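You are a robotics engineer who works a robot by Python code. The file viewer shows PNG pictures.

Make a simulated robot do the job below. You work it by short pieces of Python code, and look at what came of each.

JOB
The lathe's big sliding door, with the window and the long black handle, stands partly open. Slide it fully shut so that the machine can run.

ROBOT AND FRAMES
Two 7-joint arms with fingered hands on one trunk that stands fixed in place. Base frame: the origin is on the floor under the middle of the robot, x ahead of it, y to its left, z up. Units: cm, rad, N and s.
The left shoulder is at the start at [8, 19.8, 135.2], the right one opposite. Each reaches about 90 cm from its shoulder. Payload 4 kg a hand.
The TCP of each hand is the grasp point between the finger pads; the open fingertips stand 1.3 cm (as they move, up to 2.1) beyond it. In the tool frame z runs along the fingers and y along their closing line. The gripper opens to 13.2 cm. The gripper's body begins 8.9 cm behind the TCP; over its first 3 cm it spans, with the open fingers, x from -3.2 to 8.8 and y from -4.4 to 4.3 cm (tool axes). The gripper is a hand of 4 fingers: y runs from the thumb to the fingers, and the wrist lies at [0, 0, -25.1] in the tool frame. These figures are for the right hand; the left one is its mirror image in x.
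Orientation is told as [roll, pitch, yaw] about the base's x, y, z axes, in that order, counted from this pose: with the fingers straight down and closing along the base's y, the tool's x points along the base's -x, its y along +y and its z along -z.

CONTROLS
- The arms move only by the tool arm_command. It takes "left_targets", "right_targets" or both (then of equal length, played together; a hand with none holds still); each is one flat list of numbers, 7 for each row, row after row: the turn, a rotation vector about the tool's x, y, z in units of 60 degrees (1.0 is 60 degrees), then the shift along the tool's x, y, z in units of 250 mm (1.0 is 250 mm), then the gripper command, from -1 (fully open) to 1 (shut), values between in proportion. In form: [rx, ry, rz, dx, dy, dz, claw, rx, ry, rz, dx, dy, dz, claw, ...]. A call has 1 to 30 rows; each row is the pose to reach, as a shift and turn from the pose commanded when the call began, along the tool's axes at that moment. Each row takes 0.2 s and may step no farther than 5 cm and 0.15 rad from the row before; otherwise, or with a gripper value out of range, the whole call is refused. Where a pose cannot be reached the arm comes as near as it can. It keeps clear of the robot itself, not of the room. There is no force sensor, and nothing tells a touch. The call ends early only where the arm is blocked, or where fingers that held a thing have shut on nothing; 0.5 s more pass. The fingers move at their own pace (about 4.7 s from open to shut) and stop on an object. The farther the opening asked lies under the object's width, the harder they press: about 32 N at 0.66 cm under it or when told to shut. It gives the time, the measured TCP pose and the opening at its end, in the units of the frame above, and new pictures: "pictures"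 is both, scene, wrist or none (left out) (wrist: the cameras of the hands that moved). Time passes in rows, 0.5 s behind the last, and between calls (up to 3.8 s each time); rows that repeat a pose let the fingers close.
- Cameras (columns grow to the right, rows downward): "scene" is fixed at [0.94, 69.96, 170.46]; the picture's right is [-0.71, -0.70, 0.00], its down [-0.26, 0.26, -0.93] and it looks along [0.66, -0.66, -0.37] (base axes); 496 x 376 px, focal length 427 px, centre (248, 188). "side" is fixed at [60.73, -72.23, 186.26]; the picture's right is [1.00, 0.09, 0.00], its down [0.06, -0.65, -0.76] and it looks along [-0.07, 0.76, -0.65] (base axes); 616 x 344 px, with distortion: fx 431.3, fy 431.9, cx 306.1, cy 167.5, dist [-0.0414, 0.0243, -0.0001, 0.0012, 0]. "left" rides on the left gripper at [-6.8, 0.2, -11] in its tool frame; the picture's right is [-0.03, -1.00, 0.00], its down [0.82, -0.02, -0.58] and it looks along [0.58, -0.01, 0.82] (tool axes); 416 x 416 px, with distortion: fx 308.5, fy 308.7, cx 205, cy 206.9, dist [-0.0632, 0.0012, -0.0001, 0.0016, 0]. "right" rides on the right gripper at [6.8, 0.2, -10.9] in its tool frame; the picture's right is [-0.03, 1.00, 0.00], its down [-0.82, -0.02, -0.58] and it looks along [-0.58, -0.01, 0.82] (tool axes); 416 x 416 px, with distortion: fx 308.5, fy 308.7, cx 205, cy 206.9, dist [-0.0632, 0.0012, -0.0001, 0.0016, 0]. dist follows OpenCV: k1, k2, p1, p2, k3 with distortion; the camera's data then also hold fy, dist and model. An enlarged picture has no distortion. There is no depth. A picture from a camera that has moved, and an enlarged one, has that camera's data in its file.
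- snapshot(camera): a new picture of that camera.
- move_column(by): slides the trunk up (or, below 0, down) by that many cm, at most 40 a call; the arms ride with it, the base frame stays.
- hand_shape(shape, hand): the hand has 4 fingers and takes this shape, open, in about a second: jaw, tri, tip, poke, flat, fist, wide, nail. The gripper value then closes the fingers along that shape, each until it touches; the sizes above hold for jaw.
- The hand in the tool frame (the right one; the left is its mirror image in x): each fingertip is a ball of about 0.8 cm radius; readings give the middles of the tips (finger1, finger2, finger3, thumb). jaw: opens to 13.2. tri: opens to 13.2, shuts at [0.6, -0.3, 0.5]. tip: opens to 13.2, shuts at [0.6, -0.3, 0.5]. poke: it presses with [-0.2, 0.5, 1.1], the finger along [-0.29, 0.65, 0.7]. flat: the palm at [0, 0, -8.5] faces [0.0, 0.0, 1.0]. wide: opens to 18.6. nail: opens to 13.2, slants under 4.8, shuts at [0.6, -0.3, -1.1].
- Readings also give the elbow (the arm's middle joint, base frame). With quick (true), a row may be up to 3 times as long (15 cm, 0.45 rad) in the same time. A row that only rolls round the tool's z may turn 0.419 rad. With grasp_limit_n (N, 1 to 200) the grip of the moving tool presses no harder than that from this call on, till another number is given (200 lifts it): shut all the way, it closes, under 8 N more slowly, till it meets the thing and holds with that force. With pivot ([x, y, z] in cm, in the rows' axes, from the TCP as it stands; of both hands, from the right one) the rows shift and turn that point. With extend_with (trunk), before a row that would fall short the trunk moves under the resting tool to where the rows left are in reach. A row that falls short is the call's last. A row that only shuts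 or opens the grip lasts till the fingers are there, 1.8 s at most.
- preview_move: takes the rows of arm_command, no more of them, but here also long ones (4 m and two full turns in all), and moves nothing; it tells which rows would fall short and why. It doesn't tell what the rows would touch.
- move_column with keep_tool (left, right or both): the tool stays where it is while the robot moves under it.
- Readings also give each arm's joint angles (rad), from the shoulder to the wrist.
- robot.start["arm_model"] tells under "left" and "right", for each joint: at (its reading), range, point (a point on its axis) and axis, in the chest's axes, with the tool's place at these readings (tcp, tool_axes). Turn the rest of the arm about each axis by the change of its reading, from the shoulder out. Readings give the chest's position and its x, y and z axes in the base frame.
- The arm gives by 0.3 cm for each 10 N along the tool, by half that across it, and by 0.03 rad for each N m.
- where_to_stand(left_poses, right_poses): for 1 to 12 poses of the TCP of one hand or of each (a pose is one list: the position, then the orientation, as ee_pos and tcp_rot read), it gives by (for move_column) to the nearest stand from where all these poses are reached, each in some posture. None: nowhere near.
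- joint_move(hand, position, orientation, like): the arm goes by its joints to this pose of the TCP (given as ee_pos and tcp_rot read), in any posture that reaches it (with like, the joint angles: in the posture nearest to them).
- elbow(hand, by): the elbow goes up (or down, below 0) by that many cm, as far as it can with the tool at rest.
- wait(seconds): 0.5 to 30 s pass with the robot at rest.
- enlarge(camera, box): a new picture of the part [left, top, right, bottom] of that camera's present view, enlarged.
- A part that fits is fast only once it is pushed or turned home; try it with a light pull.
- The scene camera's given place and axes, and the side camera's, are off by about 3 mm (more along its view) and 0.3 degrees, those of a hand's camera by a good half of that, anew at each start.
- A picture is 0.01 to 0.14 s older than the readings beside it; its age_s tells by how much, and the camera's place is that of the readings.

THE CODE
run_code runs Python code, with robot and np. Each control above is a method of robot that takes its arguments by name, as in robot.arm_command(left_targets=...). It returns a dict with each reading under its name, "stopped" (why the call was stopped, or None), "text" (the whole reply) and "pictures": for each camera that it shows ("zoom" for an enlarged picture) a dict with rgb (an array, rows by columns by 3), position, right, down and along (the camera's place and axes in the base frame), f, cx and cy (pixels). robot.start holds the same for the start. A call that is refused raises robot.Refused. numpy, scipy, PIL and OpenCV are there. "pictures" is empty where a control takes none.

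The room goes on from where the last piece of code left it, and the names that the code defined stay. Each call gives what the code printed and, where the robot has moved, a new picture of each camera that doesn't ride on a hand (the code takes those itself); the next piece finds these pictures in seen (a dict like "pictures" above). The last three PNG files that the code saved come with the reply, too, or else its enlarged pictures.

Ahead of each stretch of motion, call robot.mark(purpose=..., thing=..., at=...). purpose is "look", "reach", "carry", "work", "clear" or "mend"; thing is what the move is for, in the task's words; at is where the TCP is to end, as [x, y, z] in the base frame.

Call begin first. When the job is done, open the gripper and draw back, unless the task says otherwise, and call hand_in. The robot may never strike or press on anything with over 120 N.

Request:
begin()

```text
The code runs in /workdir/runs/start0.
clock: 0.0
left_ee_pos: [56.5, 19.61, 115.4]
left_tcp_rot: [0.001, 0.0, -0.001]
left_gripper_width: 13.19
left_shape: jaw
left_fingertips: [[-1.81, 7.44, 0.45], [1.69, 7.41, 0.51], [1.81, -7.36, 0.44], [-1.77, -7.34, 0.49]]
left_joint angles: [0.0, 0.346, 1.651, 0.063, 1.862, 2.845, -2.85]
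left_elbow: [27.52, 20.04, 129.7]
right_ee_pos: [68.21, -19.65, 110.27]
right_tcp_rot: [0.001, 0.0, 0.0]
right_gripper_width: 13.18
right_shape: jaw
right_fingertips: [[1.77, 7.4, 0.5], [-1.84, 7.41, 0.51], [-1.79, -7.43, 0.53], [1.79, -7.38, 0.5]]
right_joint angles: [0.0, 0.956, 0.372, 0.716, 1.915, 2.787, 0.344]
right_elbow: [38.73, -19.53, 125.31]
trunk travel left (down, up): [-76.2, 7.8]
chest position: [0.56, 0.08, 135.18]
chest axes: [[1.0, 0.0, -0.0035], [0.0, 1.0, 0.0], [0.0035, 0.0, 1.0]]
at 0 s; pictures: scene, side
```

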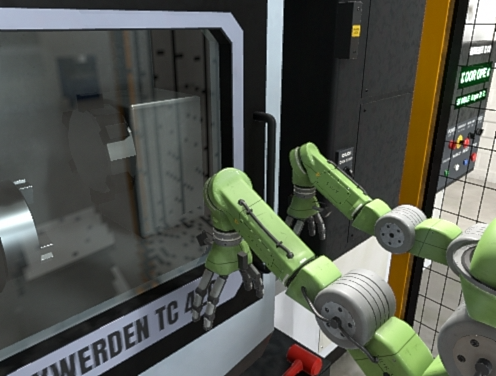

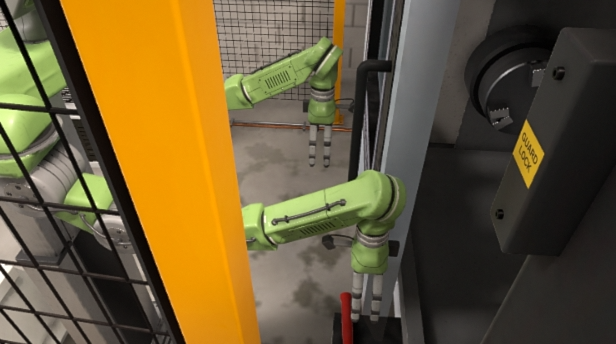

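```python
from PIL import Image
import json
print({k:v for k,v in robot.start.items() if k not in ('pictures',)})
P={}
for c in ['scene','side','left','right']:
    r=robot.snapshot(camera=c)
    p=r['pictures'][c]; P[c]=p
    print(c,{k:v for k,v in p.items() if k!='rgb'})
def save(p,name,s=2):
    im=Image.fromarray(np.asarray(p['rgb']).astype('uint8')); im.resize((im.width*s,im.height*s),Image.LANCZOS).save(name)
save(P['scene'],'scene.png',3);save(P['left'],'left.png');save(P['right'],'right.png')
```

```text
{'stopped': None, 'text': 'clock: 0.0\nleft_ee_pos: [56.5, 19.61, 115.4]\nleft_tcp_rot: [0.001, 0.0, -0.001]\nleft_gripper_width: 13.19\nleft_shape: jaw\nleft_fingertips: [[-1.81, 7.44, 0.45], [1.69, 7.41, 0.51], [1.81, -7.36, 0.44], [-1.77, -7.34, 0.49]]\nleft_joint angles: [0.0, 0.346, 1.651, 0.063, 1.862, 2.845, -2.85]\nleft_elbow: [27.52, 20.04, 129.7]\nright_ee_pos: [68.21, -19.65, 110.27]\nright_tcp_rot: [0.001, 0.0, 0.0]\nright_gripper_width: 13.18\nright_shape: jaw\nright_fingertips: [[1.77, 7.4, 0.5], [-1.84, 7.41, 0.51], [-1.79, -7.43, 0.53], [1.79, -7.38, 0.5]]\nright_joint angles: [0.0, 0.956, 0.372, 0.716, 1.915, 2.787, 0.344]\nright_elbow: [38.73, -19.53, 125.31]\ntrunk travel left (down, up): [-76.2, 7.8]\nchest position: [0.56, 0.08, 135.18]\nchest axes: [[1.0, 0.0, -0.0035], [0.0, 1.0, 0.0], [0.0035, 0.0, 1.0]]', 'clock': 0.0, 'left_ee_pos': [56.5, 19.61, 115.4], 'left_tcp_rot': [0.001, 0.0, -0.001], 'left_gripper_width': 13.19, 'left_shape': 'jaw', 'left_fingertips': [[-1.81, 7.44, 0.45], [1.69, 7.41, 0.51], [1.81, -7.36, 0.44], [-1.77, -7.34, 0.49]], 'left_joint angles': [0.0, 0.346, 1.651, 0.063, 1.862, 2.845, -2.85], 'left_elbow': [27.52, 20.04, 129.7], 'right_ee_pos': [68.21, -19.65, 110.27], 'right_tcp_rot': [0.001, 0.0, 0.0], 'right_gripper_width':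 13.18, 'right_shape': 'jaw', 'right_fingertips': [[1.77, 7.4, 0.5], [-1.84, 7.41, 0.51], [-1.79, -7.43, 0.53], [1.79, -7.38, 0.5]], 'right_joint angles': [0.0, 0.956, 0.372, 0.716, 1.915, 2.787, 0.344], 'right_elbow': [38.73, -19.53, 125.31], 'trunk travel left (down, up)': [-76.2, 7.8], 'chest position': [0.56, 0.08, 135.18], 'chest axes': [[1.0, 0.0, -0.0035], [0.0, 1.0, 0.0], [0.0035, 0.0, 1.0]], 'arm_model': {'left': {'at': [0.0, 0.34488, 1.65143, 0.06266, 1.86174, 2.84419, -2.85047], 'range': [[-1.8675, 1.8675], [-1.15192, 2.16421], [-0.45379, 1.65806], [0.03491, 2.56563], [-2.86234, 2.86234], [-2.86234, 2.86234], [-3.00197, 3.00197]], 'point': [[7.49, 19.75, 10.05], [7.52, 19.75, 0.04], [13.26, 19.75, -15.74], [27.03, 19.75, -5.48], [37.34, 19.75, -4.05], [55.63, 19.75, 5.75], [55.67, 19.75, -1.25]], 'axis': [[-0.0035, 0.0, 1.0], [-0.0001, -1.0, 0.0], [-0.0001, -1.0, 0.0], [-0.0001, -1.0, 0.0], [-0.8815, 0.0, -0.4722], [-0.8326, 0.2485, 0.4951], [-0.0061, 0.0, 1.0]], 'slides': [False, False, False, False, False, False, False], 'tcp': [55.78, 19.75, -19.38], 'tool_axes': [[-1.0, -0.0001, -0.0061], [-0.0001, 1.0, 0.0], [0.0061, 0.0, -1.0]]}, 'right': {'at': [0.0, 0.95661, 0.37158, 0.71628, 1.9141, 2.78816, 0.34348], 'range': [[-1.8675, 1.8675], [-1.15192, 2.16421], [-0.45379, 1.65806], [0.03491, 2.56563], [-2.86234, 2.86234], [-2.86234, 2.86234], [-3.00197, 3.00197]], 'point': [[7.49, -19.75, 10.05], [7.52, -19.75, 0.04], [21.28, -19.75, -9.59], [38.45, -19.75, -10.07], [48.78, -19.75, -8.78], [67.21, -19.75, 0.75], [67.26, -19.75, -6.25]], 'axis': [[0.0035, 0.0, -1.0], [0.0, -1.0, 0.0], [0.0, -1.0, 0.0], [0.0, -1.0, 0.0], [0.8883, 0.0, 0.4593], [0.8188, 0.2915, -0.4946], [0.0067, 0.0003, -1.0]], 'slides': [False, False, False, False, False, False, False], 'tcp': [67.38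, -19.74, -24.39], 'tool_axes': [[-1.0, 0.0003, -0.0067], [0.0003, 1.0, 0.0003], [0.0067, 0.0003, -1.0]]}}}
scene {'position': array([  0.94,  69.96, 170.46]), 'right': array([-0.7098, -0.7044,  0.    ]), 'down': array([-0.2582,  0.2602, -0.9304]), 'along': array([ 0.6554, -0.6604, -0.3666]), 'f': 427.4, 'cx': 248.0, 'cy': 188.0, 'age_s': 0.062}
side {'position': array([ 60.73, -72.23, 186.26]), 'right': array([0.9959, 0.0905, 0.    ]), 'down': array([ 0.059 , -0.6494, -0.7581]), 'along': array([-0.0686,  0.755 , -0.6521]), 'f': 431.3, 'cx': 306.1, 'cy': 167.5, 'fy': 431.9, 'dist': array([-0.0414,  0.0243, -0.0001,  0.0012,  0.    ]), 'model': 'radial', 'age_s': 0.054}
left {'position': array([ 63.41,  19.88, 126.26]), 'right': array([ 2.450e-02, -9.997e-01,  6.000e-04]), 'down': array([-0.8143, -0.0196,  0.5801]), 'along': array([-0.5799, -0.0147, -0.8146]), 'f': 308.5, 'cx': 205.0, 'cy': 206.9, 'fy': 308.7, 'dist': array([-0.0632,  0.0012, -0.0001,  0.0016,  0.    ]), 'model': 'radial', 'age_s': 0.038}
right {'position': array([ 61.27, -19.5 , 121.29]), 'right': array([ 0.0255,  0.9997, -0.    ]), 'down': array([ 0.8161, -0.0208,  0.5776]), 'along': array([ 0.5774, -0.0147, -0.8163]), 'f': 308.5, 'cx': 205.0, 'cy': 206.9, 'fy': 308.7, 'dist': array([-0.0632,  0.0012, -0.0001,  0.0016,  0.    ]), 'model': 'radial', 'age_s': 0.039}
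at 0 s; pictures: scene.png, left.png, right.png
```

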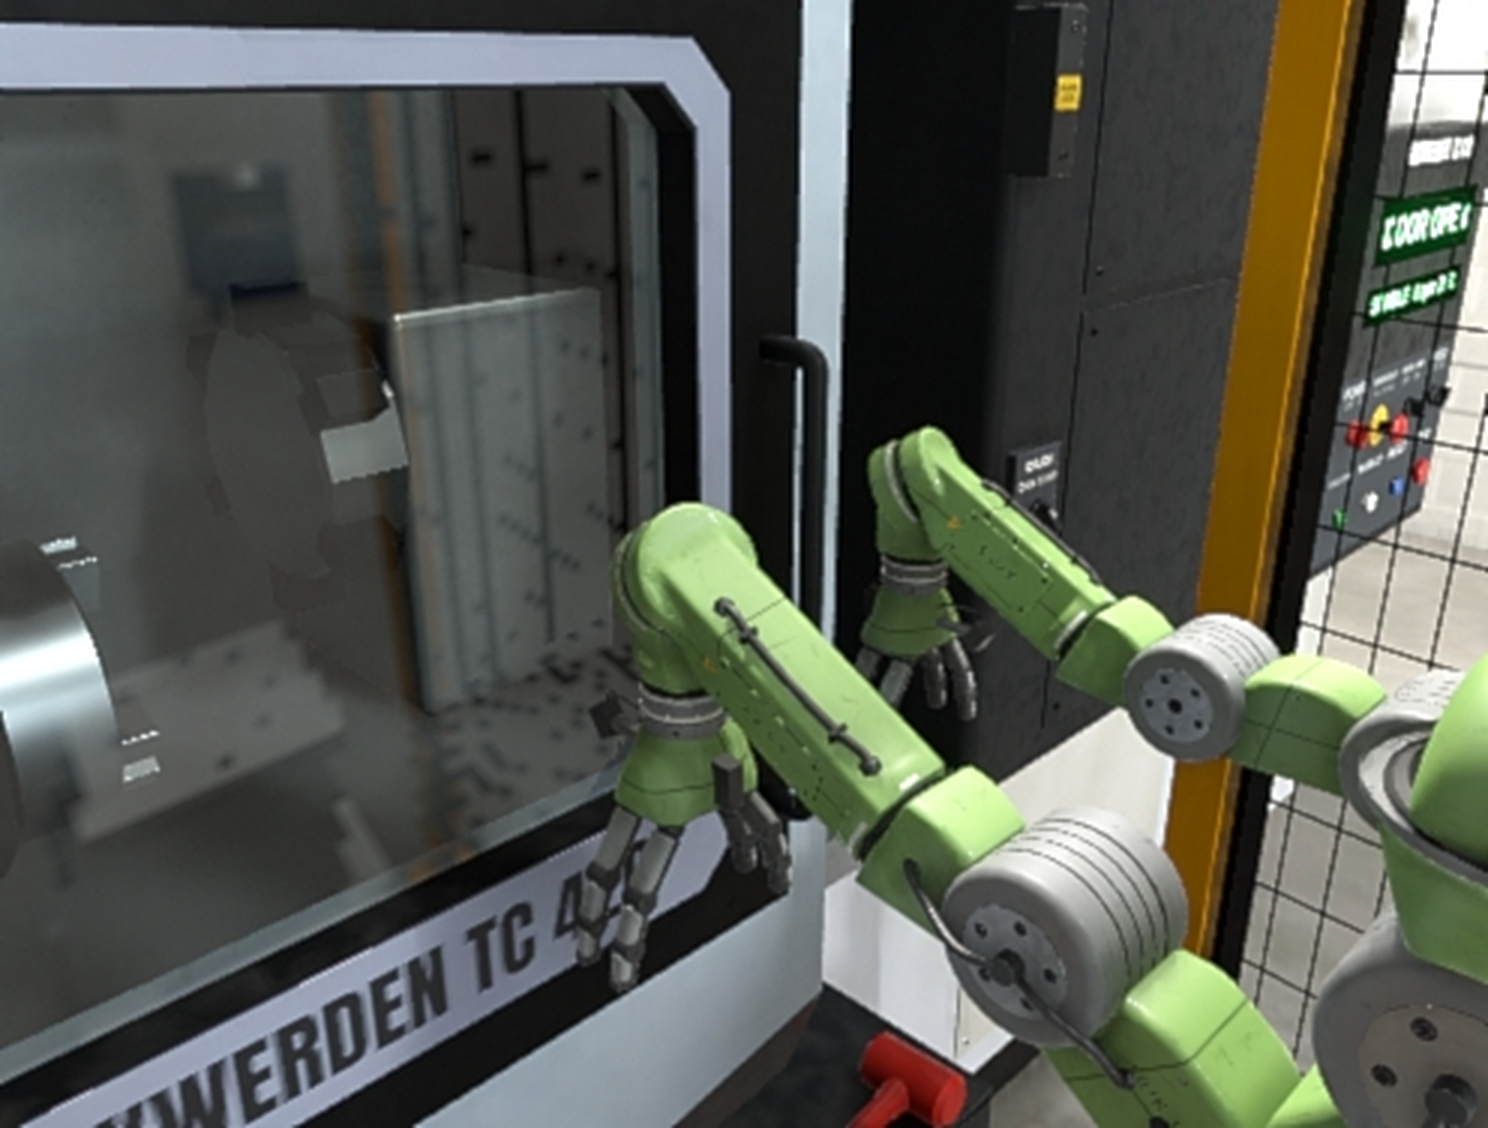

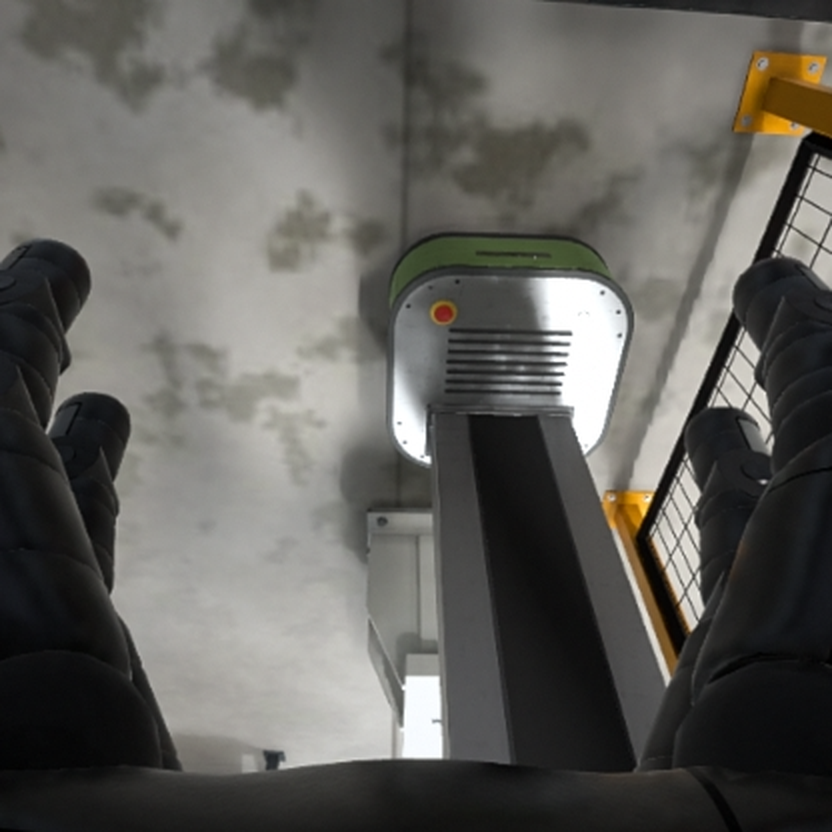

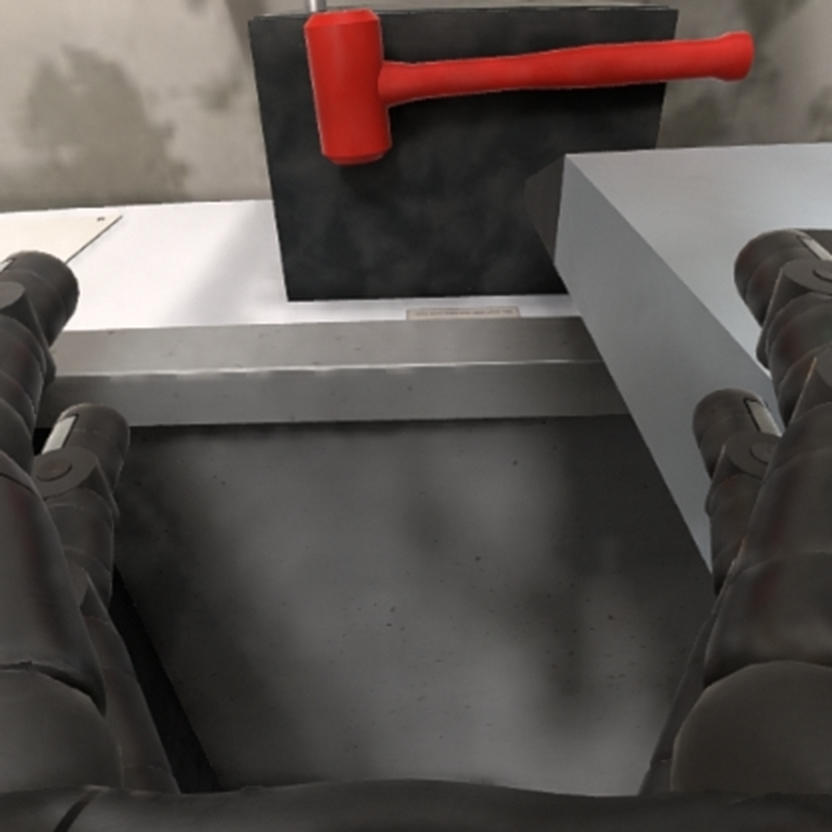

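```python
save(P['side'],'side.png',3)
Z={}
def zoom(cam,box,name,s=1):
    r=robot.enlarge(camera=cam,box=box); p=r['pictures']['zoom']; Z[name]=p; save(p,name+'.png',s)
    print(name,p['rgb'].shape,{k:v for k,v in p.items() if k!='rgb'}); return p
zoom('scene',[210,90,370,300],'z1')
zoom('side',[300,20,460,344],'z2')
```

```text
z1 (376, 496, 3) {'position': array([  0.94,  69.96, 170.46]), 'right': array([-0.7098, -0.7044,  0.    ]), 'down': array([-0.2582,  0.2602, -0.9304]), 'along': array([ 0.6554, -0.6604, -0.3666]), 'f': 765.2, 'cx': 172.8, 'cy': 175.5, 'age_s': 0.062}
z2 (346, 616, 3) {'position': array([ 60.73, -72.23, 186.26]), 'right': array([0.9959, 0.0905, 0.    ]), 'down': array([ 0.059 , -0.6494, -0.7581]), 'along': array([-0.0686,  0.755 , -0.6521]), 'f': 457.9, 'cx': 275.2, 'cy': 157.5, 'age_s': 0.054}
at 0 s; pictures: side.png, z1.png, z2.png
```

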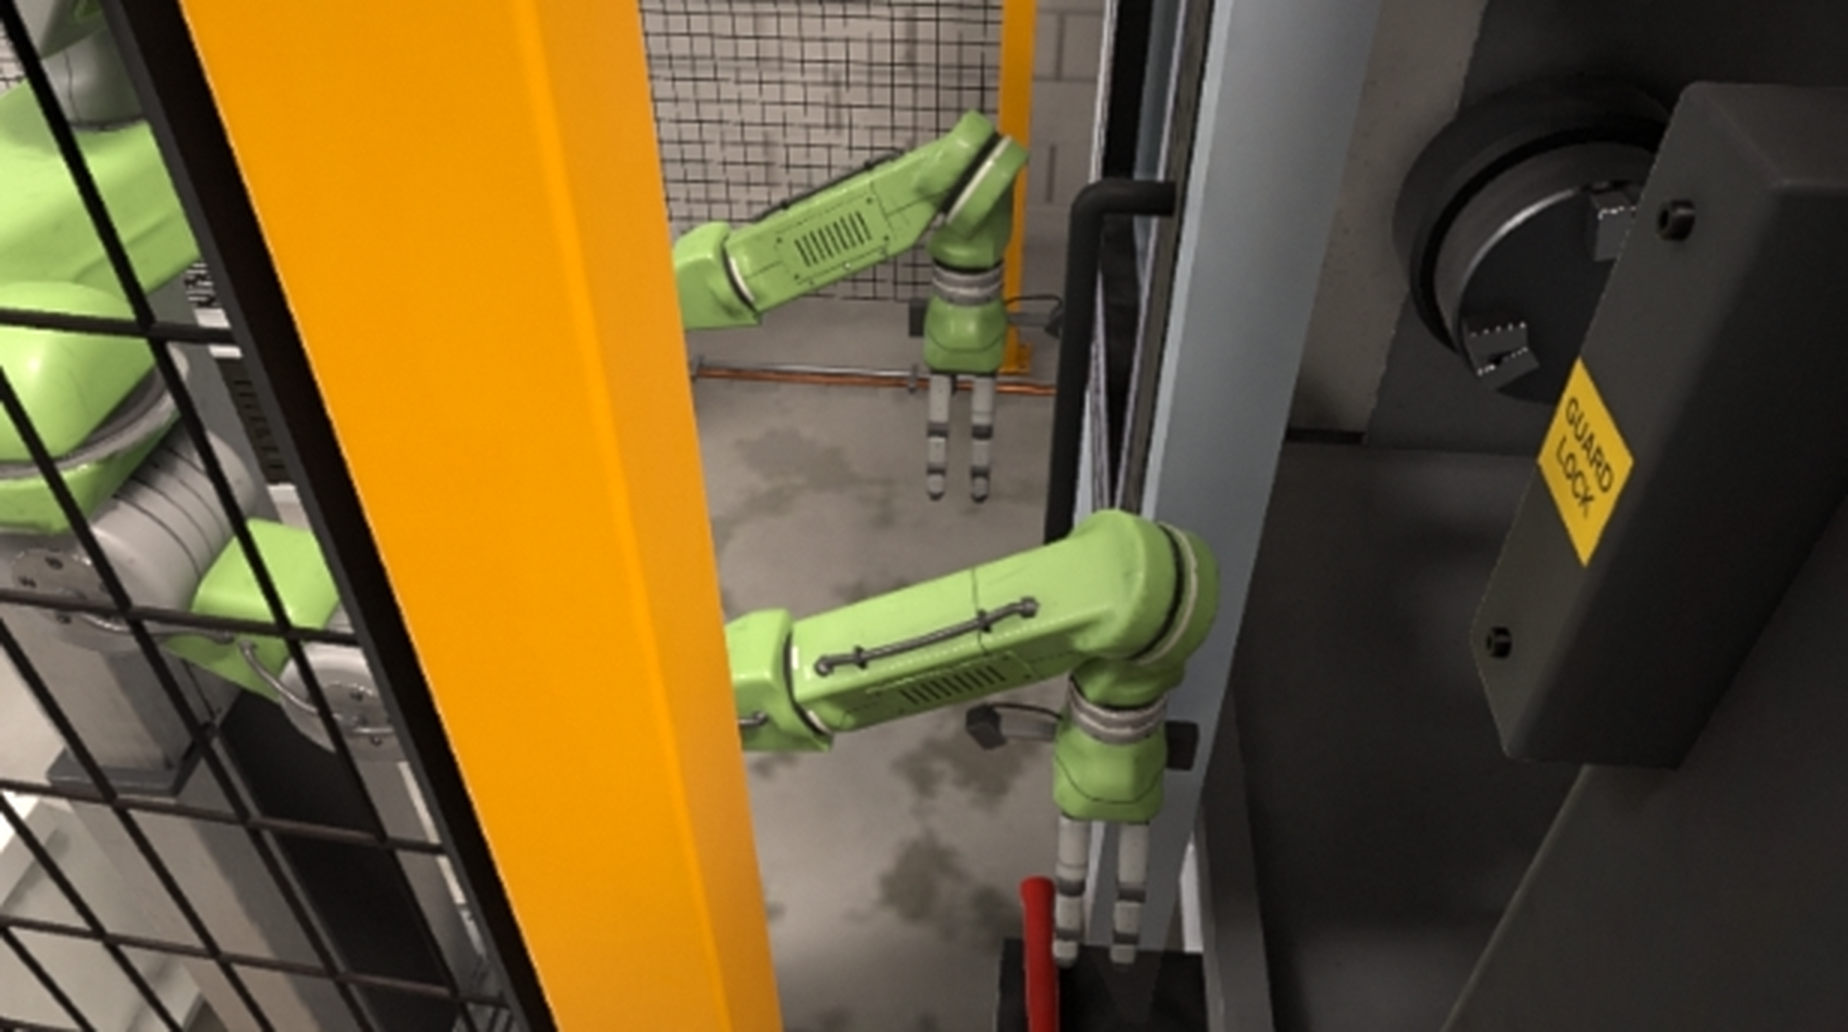

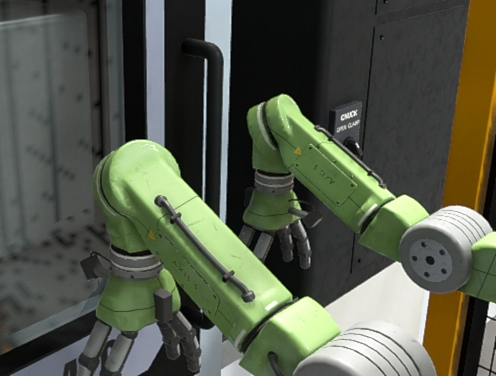

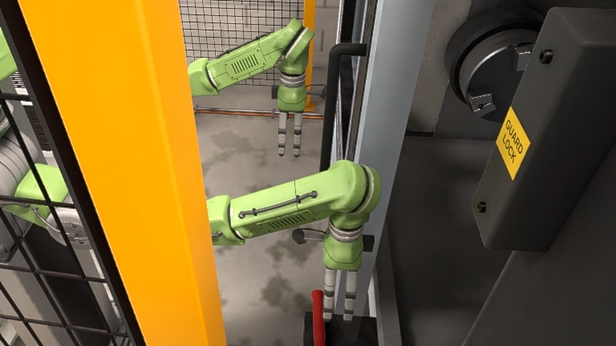

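```python
def bright(p,name,s=2,g=0.55):
    a=(np.asarray(p['rgb'])/255.)**g*255
    im=Image.fromarray(a.astype('uint8')); im.resize((im.width*s,im.height*s),Image.LANCZOS).save(name)
a=zoom('scene',[230,95,313,158],'z1');bright(a,'z1.png')
a=zoom('side',[325,45,428,103],'z2');bright(a,'z2.png')
a=zoom('scene',[230,215,400,376],'z3');bright(a,'z3.png')
```

```text
z1 (376, 496, 3) {'position': array([  0.94,  69.96, 170.46]), 'right': array([-0.7098, -0.7044,  0.    ]), 'down': array([-0.2582,  0.2602, -0.9304]), 'along': array([ 0.6554, -0.6604, -0.3666]), 'f': 2550.8, 'cx': 107.7, 'cy': 555.0, 'age_s': 0.062}
z2 (346, 616, 3) {'position': array([ 60.73, -72.23, 186.26]), 'right': array([0.9959, 0.0905, 0.    ]), 'down': array([ 0.059 , -0.6494, -0.7581]), 'along': array([-0.0686,  0.755 , -0.6521]), 'f': 2554.4, 'cx': -110.6, 'cy': 728.0, 'age_s': 0.054}
z3 (376, 496, 3) {'position': array([  0.94,  69.96, 170.46]), 'right': array([-0.7098, -0.7044,  0.    ]), 'down': array([-0.2582,  0.2602, -0.9304]), 'along': array([ 0.6554, -0.6604, -0.3666]), 'f': 998.2, 'cx': 91.5, 'cy': -63.1, 'age_s': 0.062}
at 0 s; pictures: z1.png, z2.png, z3.png
```

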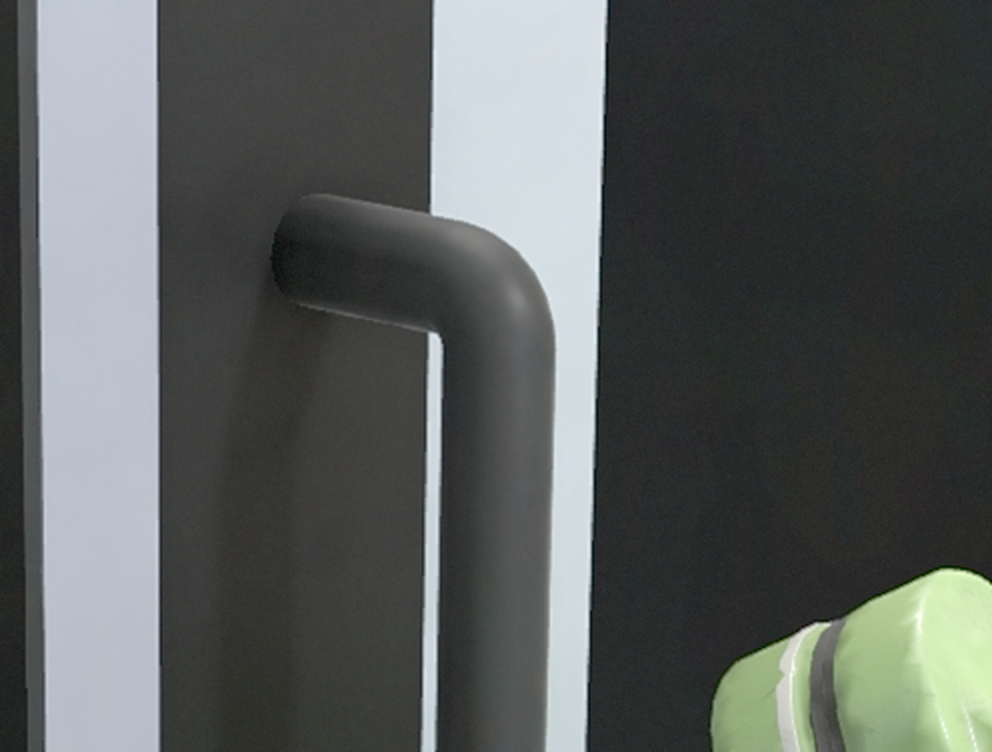

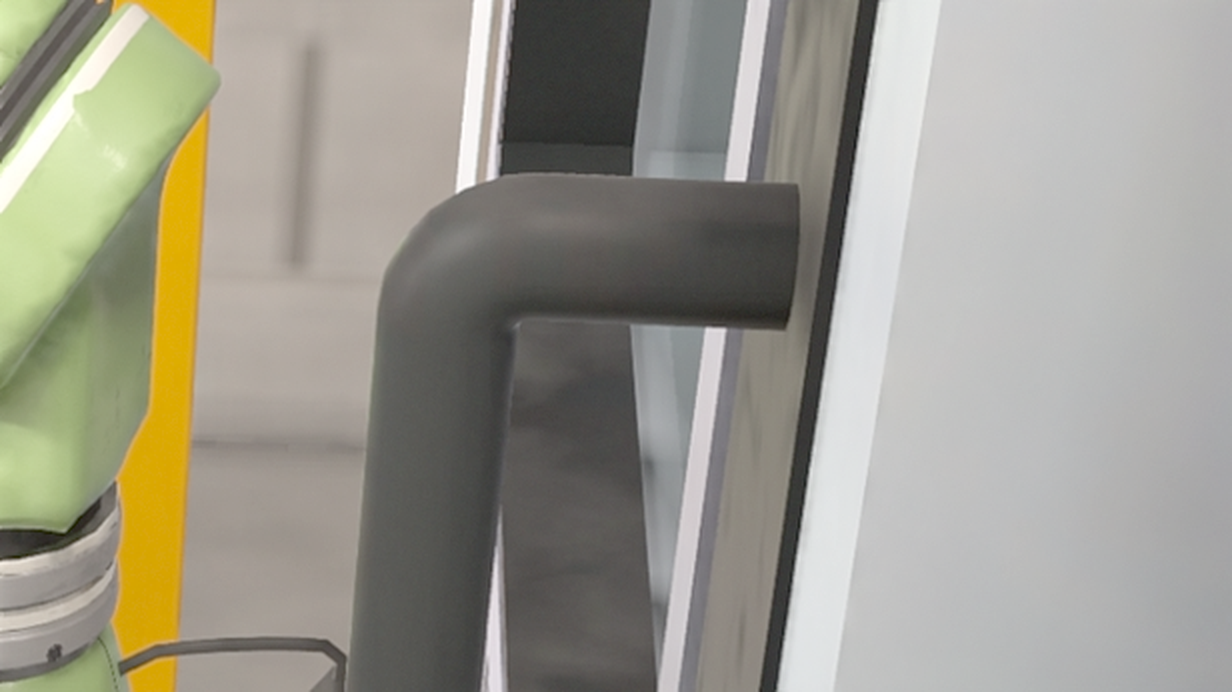

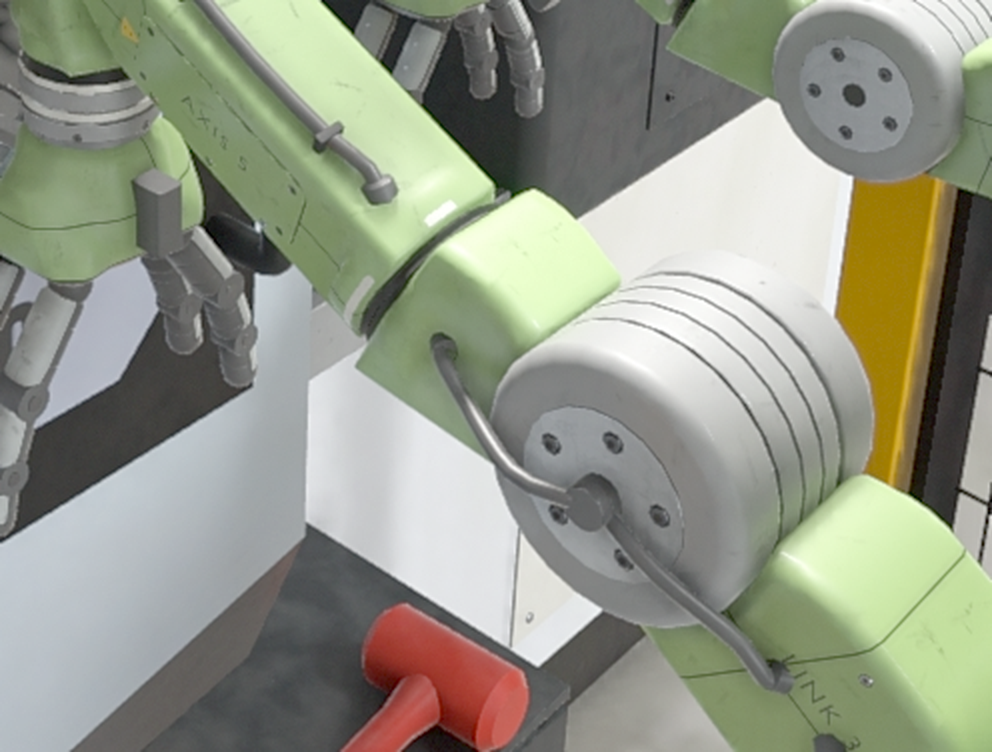

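```python
import cv2
def ray(p,u,v):
    if 'dist' in p:
        K=np.array([[p['f'],0,p['cx']],[0,p.get('fy',p['f']),p['cy']],[0,0,1]])
        x,y=cv2.undistortPoints(np.array([[[u,v]]],float),K,np.array(p['dist']))[0,0]
    else:
        x,y=(u-p['cx'])/p['f'],(v-p['cy'])/p['f']
    d=x*np.array(p['right'])+y*np.array(p['down'])+np.array(p['along'])
    return np.array(p['position'],float),d/np.linalg.norm(d)
def tri(*rs):
    A=np.zeros((3,3));b=np.zeros(3)
    for o,d in rs:
        M=np.eye(3)-np.outer(d,d);A+=M;b+=M@o
    X=np.linalg.solve(A,b)
    return X.round(2),[round(float(np.linalg.norm(np.cross(X-o,d))),2) for o,d in rs]
def hit(r,ax,val):
    o,d=r;return (o+d*(val-o[ax])/d[ax]).round(2)
def proj(p,X):
    X=np.array(X,float)-p['position'];c=np.array([X@p['right'],X@p['down'],X@p['along']])
    x,y=c[0]/c[2],c[1]/c[2]
    if 'dist' in p:
        k1,k2,p1,p2,k3=p['dist'];r2=x*x+y*y;f=1+k1*r2+k2*r2*r2
        x,y=x*f+2*p1*x*y+p2*(r2+2*x*x),y*f+p1*(r2+2*y*y)+2*p2*x*y
    return np.array([p['cx']+p['f']*x,p['cy']+p.get('fy',p['f'])*y])
print('root',tri(ray(Z['z1'],308/2,250/2),ray(Z['z2'],794/2,257/2)))
print('corner',tri(ray(Z['z1'],500/2,287/2),ray(Z['z2'],453/2,244/2)))
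# vertical bar
def vline(r1,r2):
    (o1,d1),(o2,d2)=r1,r2
    t=np.linalg.solve(np.array([d1[:2],-d2[:2]]).T,(o2-o1)[:2]);return (o1+t[0]*d1).round(2),(o2+t[1]*d2).round(2)
print('bar',vline(ray(Z['z1'],493/2,700/2),ray(Z['z2'],420/2,650/2)))
print('door front edge',vline(ray(Z['z1'],598/2,400/2),ray(Z['z2'],880/2,400/2)))
print('door corner low',tri(ray(Z['z3'],305/2,538/2),ray(P['right'],566/2,154/2)))
for x in (62,64,66): print('handle bottom',hit(ray(Z['z3'],270/2,255/2),0,x))
print('mallet',tri(ray(Z['z3'],445/2,675/2),ray(P['right'],348/2,85/2)))
print('guard label',tri(ray(P['scene'],1068/3,92/3),ray(P['side'],1586/3,462/3)))
a=zoom('scene',[290,0,420,100],'z4');bright(a,'z4.png')
a=zoom('scene',[290,120,420,280],'z5');bright(a,'z5.png')
a=zoom('scene',[410,30,496,130],'z6');bright(a,'z6.png',g=1)
```

```text
root (array([ 69.44,  -1.41, 149.75]), [0.24, 0.24])
corner (array([ 64.37,  -1.39, 149.76]), [0.2, 0.2])
bar (array([ 64.54,  -1.84, 141.34]), array([ 64.54,  -1.84, 143.12]))
door front edge (array([ 69.77, -10.88, 144.88]), array([ 69.77, -10.88, 152.81]))
door corner low (array([ 69.72, -10.42,  82.33]), [0.19, 0.19])
handle bottom [ 62.     1.87 112.68]
handle bottom [ 64.    -0.36 110.79]
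handle bottom [ 66.    -2.59 108.9 ]
mallet (array([ 68.17, -25.08,  61.99]), [0.0, 0.0])
guard label (array([ 73.56, -48.4 , 167.69]), [0.36, 0.36])
z4 (376, 496, 3) {'position': array([  0.94,  69.96, 170.46]), 'right': array([-0.7098, -0.7044,  0.    ]), 'down': array([-0.2582,  0.2602, -0.9304]), 'along': array([ 0.6554, -0.6604, -0.3666]), 'f': 1607.0, 'cx': -154.3, 'cy': 706.9, 'age_s': 0.062}
z5 (376, 496, 3) {'position': array([  0.94,  69.96, 170.46]), 'right': array([-0.7098, -0.7044,  0.    ]), 'down': array([-0.2582,  0.2602, -0.9304]), 'along': array([ 0.6554, -0.6604, -0.3666]), 'f': 1004.4, 'cx': -3.4, 'cy': 159.8, 'age_s': 0.062}
z6 (376, 496, 3) {'position': array([  0.94,  69.96, 170.46]), 'right': array([-0.7098, -0.7044,  0.    ]), 'down': array([-0.2582,  0.2602, -0.9304]), 'along': array([ 0.6554, -0.6604, -0.3666]), 'f': 1607.0, 'cx': -436.5, 'cy': 594.1, 'age_s': 0.062}
at 0 s; pictures: z4.png, z5.png, z6.png
```

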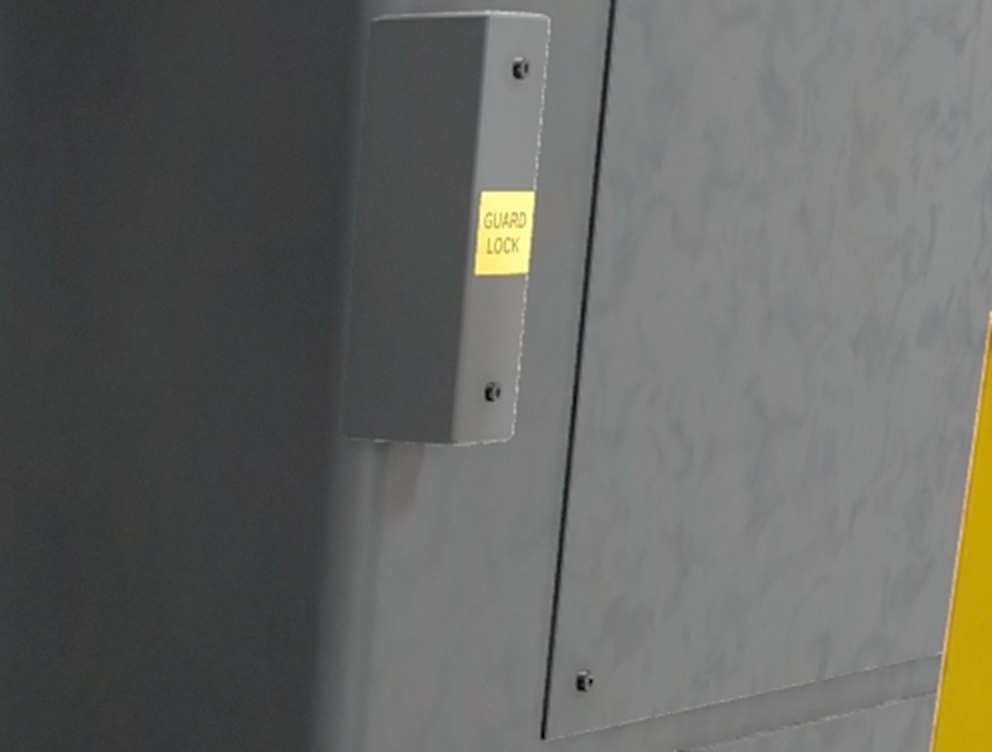

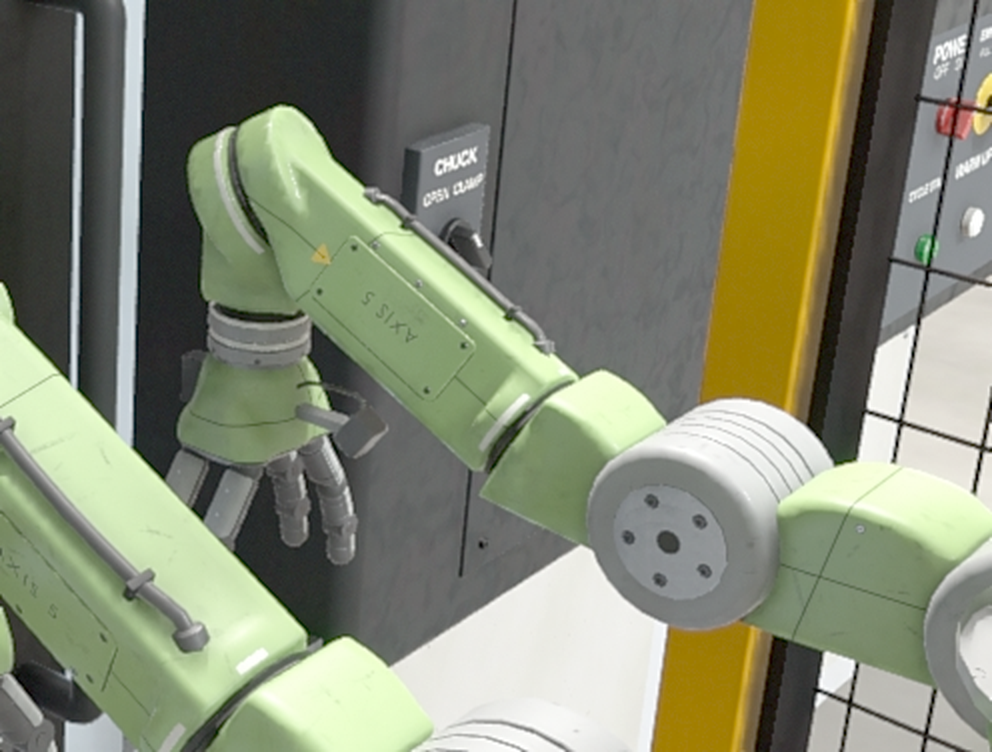

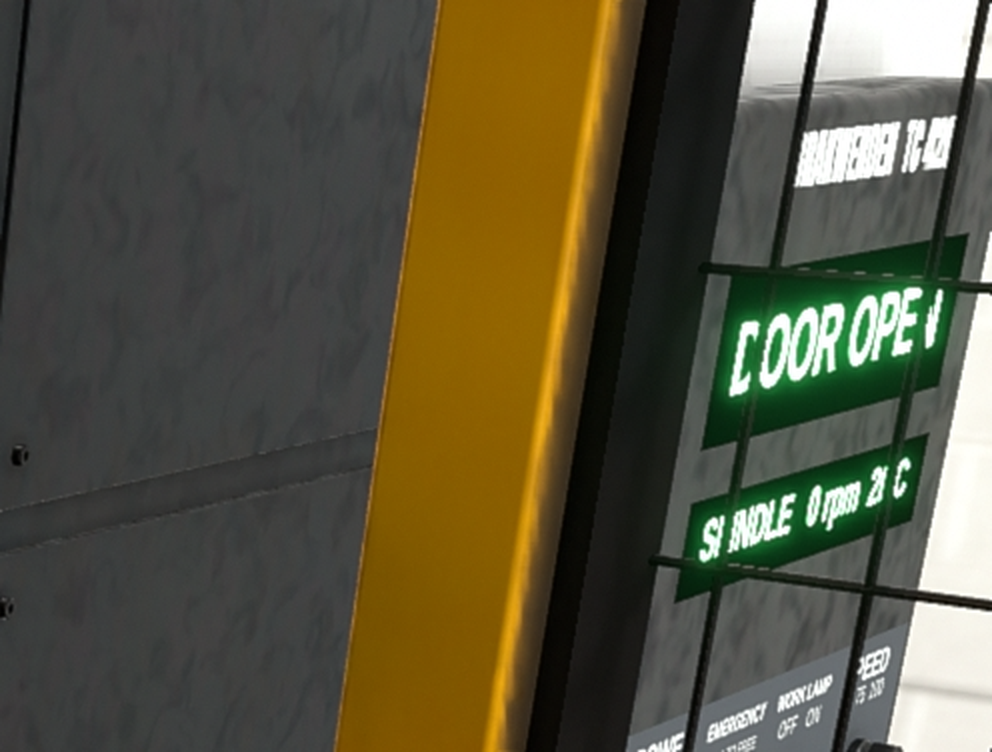

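```python
from scipy.spatial.transform import Rotation as Ro
# slide direction from horizontal lines
def hdir(p,a,b):
    n=np.cross(ray(p,*a)[1],ray(p,*b)[1]);d=np.cross(n,[0,0,1]);d/=np.linalg.norm(d);return (d*np.sign(d[1])).round(4)
print('sill',hdir(P['right'],(130/2,427/2),(625/2,413/2)),hdir(P['right'],(70/2,331/2),(580/2,317/2)))
print('door window top',hdir(P['scene'],(0,22/3),(692/3,37/3)))
print('door lower band',hdir(P['scene'],(415/3,1125/3),(790/3,893/3)))
print('window top on x=69.5',hit(ray(P['scene'],0,22/3),0,69.5),hit(ray(P['scene'],692/3,37/3),0,69.5))
print('lower band on x=69.5',hit(ray(P['scene'],415/3,1125/3),0,69.5),hit(ray(P['scene'],790/3,893/3),0,69.5))
print('lock screw',tri(ray(Z['z4'],493/2,392/2),ray(P['side'],1495/3,641/3)),tri(ray(Z['z4'],521/2,68/2),ray(P['side'],1672/3,218/3)))
print('lock front-left low',hit(ray(Z['z4'],455/2,444/2),0,73.6),'right',hit(ray(Z['z4'],512/2,438/2),0,73.6))
print('lock back',hit(ray(Z['z4'],345/2,436/2),1,-46.3))
print('post edge',vline(ray(P['scene'],1240/3,280/3),ray(P['side'],700/3,440/3)))
print('post edge2',vline(ray(P['scene'],1305/3,280/3),ray(P['side'],605/3,440/3)))
print('chuck knob',hit(ray(Z['z5'],468/2,245/2),0,76))
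R0=np.diag([-1.,1,-1])
def Rof(rpy): return Ro.from_euler('xyz',rpy).as_matrix()@R0
def rows(p0,Rr,poses):
    out=[]
    for p,R,g in poses:
        out+=list(Ro.from_matrix(Rr.T@R).as_rotvec()/(np.pi/3))+list(Rr.T@(np.array(p)-p0)/25)+[g]
    return [float(x) for x in out]
for z in (118,125,132):
    print(z,robot.where_to_stand(right_poses=[[x,y,z,0,-1.5707,0] for x,y in [(56,-1.6),(65.3,-1.6),(65.3,-20),(65.3,-38),(55,-38)]])['text'])
```

```text
sill [-0.0094  1.     -0.    ] [-0.0013  1.     -0.    ]
door window top [-0.1757  0.9844 -0.    ]
door lower band [ 0.0097  1.     -0.    ]
window top on x=69.5 [ 69.5   48.88 172.02] [ 69.5    5.87 171.83]
lower band on x=69.5 [69.5  35.35 97.25] [69.5  -5.32 96.83]
lock screw (array([ 73.3 , -48.18, 161.58]), [0.35, 0.35]) (array([ 73.31, -48.3 , 173.69]), [0.41, 0.41])
lock front-left low [ 73.6  -46.66 159.41] right [ 73.6  -50.92 159.4 ]
lock back [ 78.59 -46.3  159.46]
post edge (array([ 53.41, -48.7 , 151.23]), array([ 53.41, -48.7 , 167.48]))
post edge2 (array([-31.19, 151.97, 183.29]), array([-31.19, 151.97,   5.76]))
chuck knob [ 76.   -56.33 120.33]
118 by: 0.0
125 by: 0.0
132 by: 0.0
at 0 s; pictures: scene, side
```

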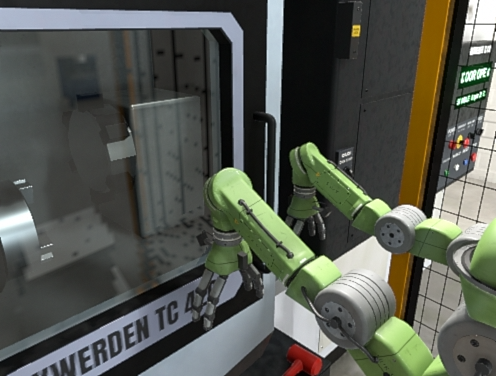

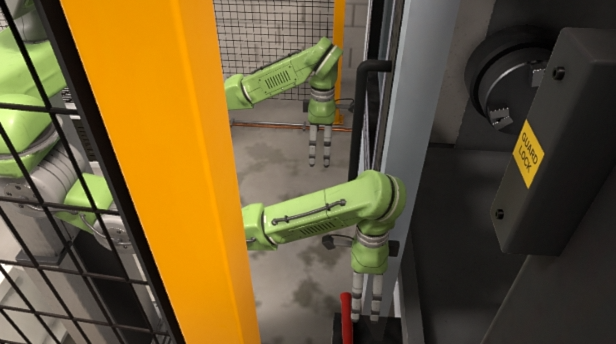

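```python
def ease(t): return t*t*(3-2*t)
def bez(Ps,t):
    Ps=[np.array(p,float) for p in Ps]
    while len(Ps)>1: Ps=[(1-t)*a+t*b for a,b in zip(Ps,Ps[1:])]
    return Ps[0]
cp=np.array(robot.start['right_ee_pos']);cR=Rof(robot.start['right_tcp_rot'])
RG=Rof([0,-np.pi/2,0])
N=18
path=[]
for i in range(1,N+1):
    s=ease(i/N)
    path.append((bez([cp,(56,-20.5,112),(54,-3,128),(57.5,-1.7,129)],s),Rof([0,-np.pi/2*s,0]),-1+0.8*s))
for p,R,g in path: print(p.round(1),(p-25.1*R[:,2]).round(1),round(g,2))
print(robot.preview_move(right_targets=rows(cp,cR,path+[((65.3,y,129),RG,-0.2) for y in (-1.7,-8,-14,-20,-26,-32,-38.5)]+[((56,-37,129),RG,-0.2)]))['text'])
print('post foot',hit(ray(P['left'],768/2,78/2),2,1),hit(ray(P['left'],765/2,108/2),2,1))
```

```text
[ 67.9 -19.7 110.3] [ 67.5 -19.7 135.4] -0.99
[ 67.  -19.7 110.5] [ 65.6 -19.7 135.6] -0.97
[ 65.7 -19.6 110.9] [ 62.7 -19.6 135.8] -0.94
[ 64.1 -19.2 111.5] [ 59.1 -19.2 136.2] -0.9
[ 62.4 -18.4 112.6] [ 55.  -18.4 136.6] -0.85
[ 60.7 -17.2 114. ] [ 50.7 -17.2 137. ] -0.79
[ 59.2 -15.6 115.7] [ 46.5 -15.6 137.4] -0.73
[ 57.9 -13.6 117.8] [ 42.6 -13.6 137.7] -0.67
[ 57.  -11.5 119.9] [ 39.2 -11.5 137.7] -0.6
[ 56.3  -9.3 122. ] [ 36.4  -9.3 137.3] -0.53
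[ 56.   -7.2 124. ] [ 34.3  -7.2 136.7] -0.47
[ 56.   -5.4 125.7] [ 32.9  -5.4 135.6] -0.41
[ 56.1  -3.9 127. ] [ 32.1  -3.9 134.4] -0.35
[ 56.4  -2.9 128. ] [ 31.8  -2.9 132.9] -0.3
[ 56.8  -2.2 128.5] [ 31.9  -2.2 131.5] -0.26
[ 57.2  -1.9 128.8] [ 32.1  -1.9 130.2] -0.23
[ 57.4  -1.7 129. ] [ 32.3  -1.7 129.3] -0.21
[ 57.5  -1.7 129. ] [ 32.4  -1.7 129. ] -0.2
right hand would fall short: row 23, 24, 25, 26 (row 23: joint 5 at its end (1 is at the shoulder); short by 4.5 cm and 0.0 rad; another posture of the arm reaches the last pose; with extend_with the robot looks for a place from which the rows are in reach)
right fingertips at the last pose, as now bent (base frame): [[56.2, -29.7, 127.4], [56.2, -29.7, 131.0], [56.2, -44.5, 131.0], [56.2, -44.5, 127.4]]
post foot [ 52.07 -46.65   1.  ] [ 46.9  -47.76   1.  ]
at 0 s; pictures: scene, side
```

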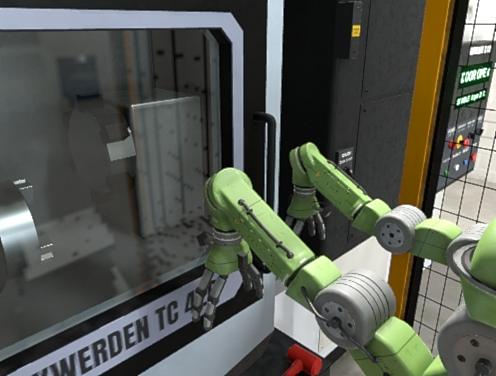

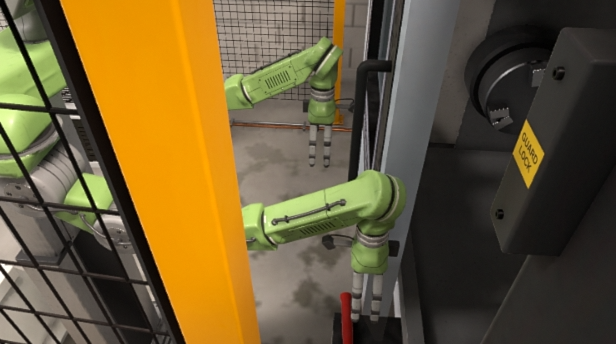

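```python
M=robot.start['arm_model']['right']
CH=np.array(robot.start['chest position']);CA=np.array(robot.start['chest axes']).T
qa=np.array(M['at']);rng=np.array(M['range'])
def fk(q,M=M):
    R=np.eye(3);t=np.zeros(3);pts=[];axs=[]
    for i in range(7):
        a=np.array(M['axis'][i]);a/=np.linalg.norm(a);p=np.array(M['point'][i])
        pts.append(CH+CA@(R@p+t));axs.append(CA@R@a)
        Ri=Ro.from_rotvec(a*(q[i]-M['at'][i])).as_matrix()
        t=t+R@(p-Ri@p);R=R@Ri
    return CH+CA@(R@np.array(M['tcp'])+t),CA@R@np.array(M['tool_axes']).T,np.array(pts),np.array(axs)
def ik(q,p,R,it=60):
    q=q.copy()
    for _ in range(it):
        x,Rx,pts,axs=fk(q)
        e=np.r_[(np.array(p)-x)/30,Ro.from_matrix(R@Rx.T).as_rotvec()]
        if np.linalg.norm(e)<1e-4:break
        J=np.r_[np.cross(axs,x-pts).T/30,axs.T]
        for k in range(3):
            dq=J.T@np.linalg.solve(J@J.T+1e-4*np.eye(6),e)
            bad=((q>=rng[:,1]-1e-6)&(dq>0))|((q<=rng[:,0]+1e-6)&(dq<0))
            if not bad.any():break
            J[:,bad]=0
        dq*=min(1,0.2/abs(dq).max())
        q=np.clip(q+dq,rng[:,0],rng[:,1])
    return q,np.linalg.norm(e)
print(fk(qa)[0])
def plan(z,pitch,yaw,N=18):
    Rg=Rof([0,pitch,yaw]);G=np.array([64.5,-1.7,z])+0.8*Rg[:,2]
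    h=Rg[:,2].copy();h[2]=0;h/=np.linalg.norm(h)
    pre=G-8*h
    path=[]
    for i in range(1,N+1):
        s=ease(i/N)
        path.append((bez([cp,(56,-20.5,112),pre+(-3.5,-1.3,-1),pre],s),Rof([0,pitch*s,yaw*s*s]),-1+0.8*s))
    return path,G,Rg
for z,pitch,yaw in [(129,-90,0),(140,-90,0),(129,-75,0),(129,-60,0),(122,-60,0),(135,-75,0),(129,-90,-20),(129,-75,-15),(135,-80,-15),(140,-90,-15)]:
    path,G,Rg=plan(z,np.radians(pitch),np.radians(yaw))
    q=qa.copy()
    for p,R,g in path:q,e=ik(q,p,R)
    print(z,pitch,yaw)
    for dy in np.arange(0,38,2):
        q,e=ik(q,G-(0,dy,0),Rg)
        if dy in(0,18,36):print('  ',dy,q.round(2),round(e,3),fk(q)[2][3].round(0))
```

```text
[ 67.854635 -19.66     110.55417 ]
129 -90 0
   0 [-0.51  0.3   0.2   2.03  2.2   1.23  1.56] 0.0 [ 22. -12. 106.]
   18 [0.   0.19 0.23 2.18 2.81 1.2  1.24] 0.0 [ 21. -20. 105.]
   36 [ 0.36  0.67 -0.26  2.5   2.86  1.7   0.99] 0.3 [ 27. -27. 108.]
140 -90 0
   0 [-0.51  0.47  0.42  1.9   2.16  1.51  1.31] 0.0 [ 28.  -8. 113.]
   18 [0.   0.38 0.47 2.05 2.67 1.58 1.1 ] 0.0 [ 29. -20. 111.]
   36 [ 0.43  0.96 -0.32  2.47  2.86  1.93  0.93] 0.221 [ 32. -31. 114.]
129 -75 0
   0 [-0.5   0.35  0.42  1.89  2.14  1.69  1.29] 0.0 [ 26. -10. 110.]
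   18 [0.   0.25 0.46 2.04 2.61 1.73 1.04] 0.0 [ 26. -20. 109.]
   36 [ 0.44  0.76 -0.24  2.34  2.86  1.97  0.8 ] 0.125 [ 29. -30. 110.]
129 -60 0
   0 [-0.47  0.41  0.69  1.6   2.03  2.08  1.06] 0.0 [ 29.  -9. 115.]
   18 [0.   0.3  0.74 1.74 2.39 2.16 0.82] 0.0 [ 29. -20. 114.]
   36 [0.47 0.43 0.64 1.63 2.83 2.1  0.66] 0.0 [ 29. -30. 115.]
122 -60 0
   0 [-0.47  0.33  0.49  1.75  2.12  1.92  1.2 ] 0.0 [ 26. -11. 110.]
   18 [0.   0.22 0.53 1.9  2.5  1.96 0.93] 0.0 [ 26. -20. 109.]
   36 [ 0.47  0.64 -0.1   2.11  2.86  2.03  0.68] 0.014 [ 28. -30. 109.]
135 -75 0
   0 [-0.5   0.44  0.57  1.77  2.08  1.83  1.17] 0.0 [ 28.  -9. 114.]
   18 [0.   0.34 0.62 1.92 2.53 1.91 0.96] 0.0 [ 30. -20. 113.]
   36 [ 0.47  0.97 -0.36  2.34  2.86  2.07  0.78] 0.079 [ 32. -32. 114.]
129 -90 -20
   0 [-0.66  0.39  0.27  1.75  1.59  1.43  1.81] 0.0 [ 24.  -8. 109.]
   18 [-0.24  0.17  0.35  2.02  2.1   1.27  1.58] 0.0 [ 22. -16. 106.]
   36 [0.28 0.18 0.34 2.01 2.75 1.13 1.31] 0.0 [ 22. -24. 106.]
129 -75 -15
   0 [-0.62  0.39  0.49  1.68  1.75  1.75  1.47] 0.0 [ 26.  -7. 112.]
   18 [-0.18  0.22  0.56  1.93  2.19  1.72  1.23] 0.0 [ 26. -17. 109.]
   36 [0.34 0.27 0.51 1.89 2.73 1.64 1.04] 0.0 [ 26. -26. 110.]
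135 -80 -15
   0 [-0.63  0.45  0.55  1.64  1.73  1.72  1.43] 0.0 [ 27.  -6. 114.]
   18 [-0.18  0.28  0.64  1.88  2.17  1.72  1.19] 0.0 [ 28. -16. 112.]
   36 [0.34 0.33 0.59 1.86 2.72 1.65 1.04] 0.0 [ 28. -27. 112.]
140 -90 -15
   0 [-0.64  0.5   0.5   1.68  1.74  1.53  1.49] 0.0 [ 27.  -5. 114.]
   18 [-0.19  0.33  0.59  1.92  2.22  1.54  1.25] 0.0 [ 29. -16. 112.]
   36 [0.34 0.37 0.55 1.89 2.8  1.47 1.12] 0.0 [ 28. -27. 112.]
at 0 s; pictures: none, as the robot has not moved
```

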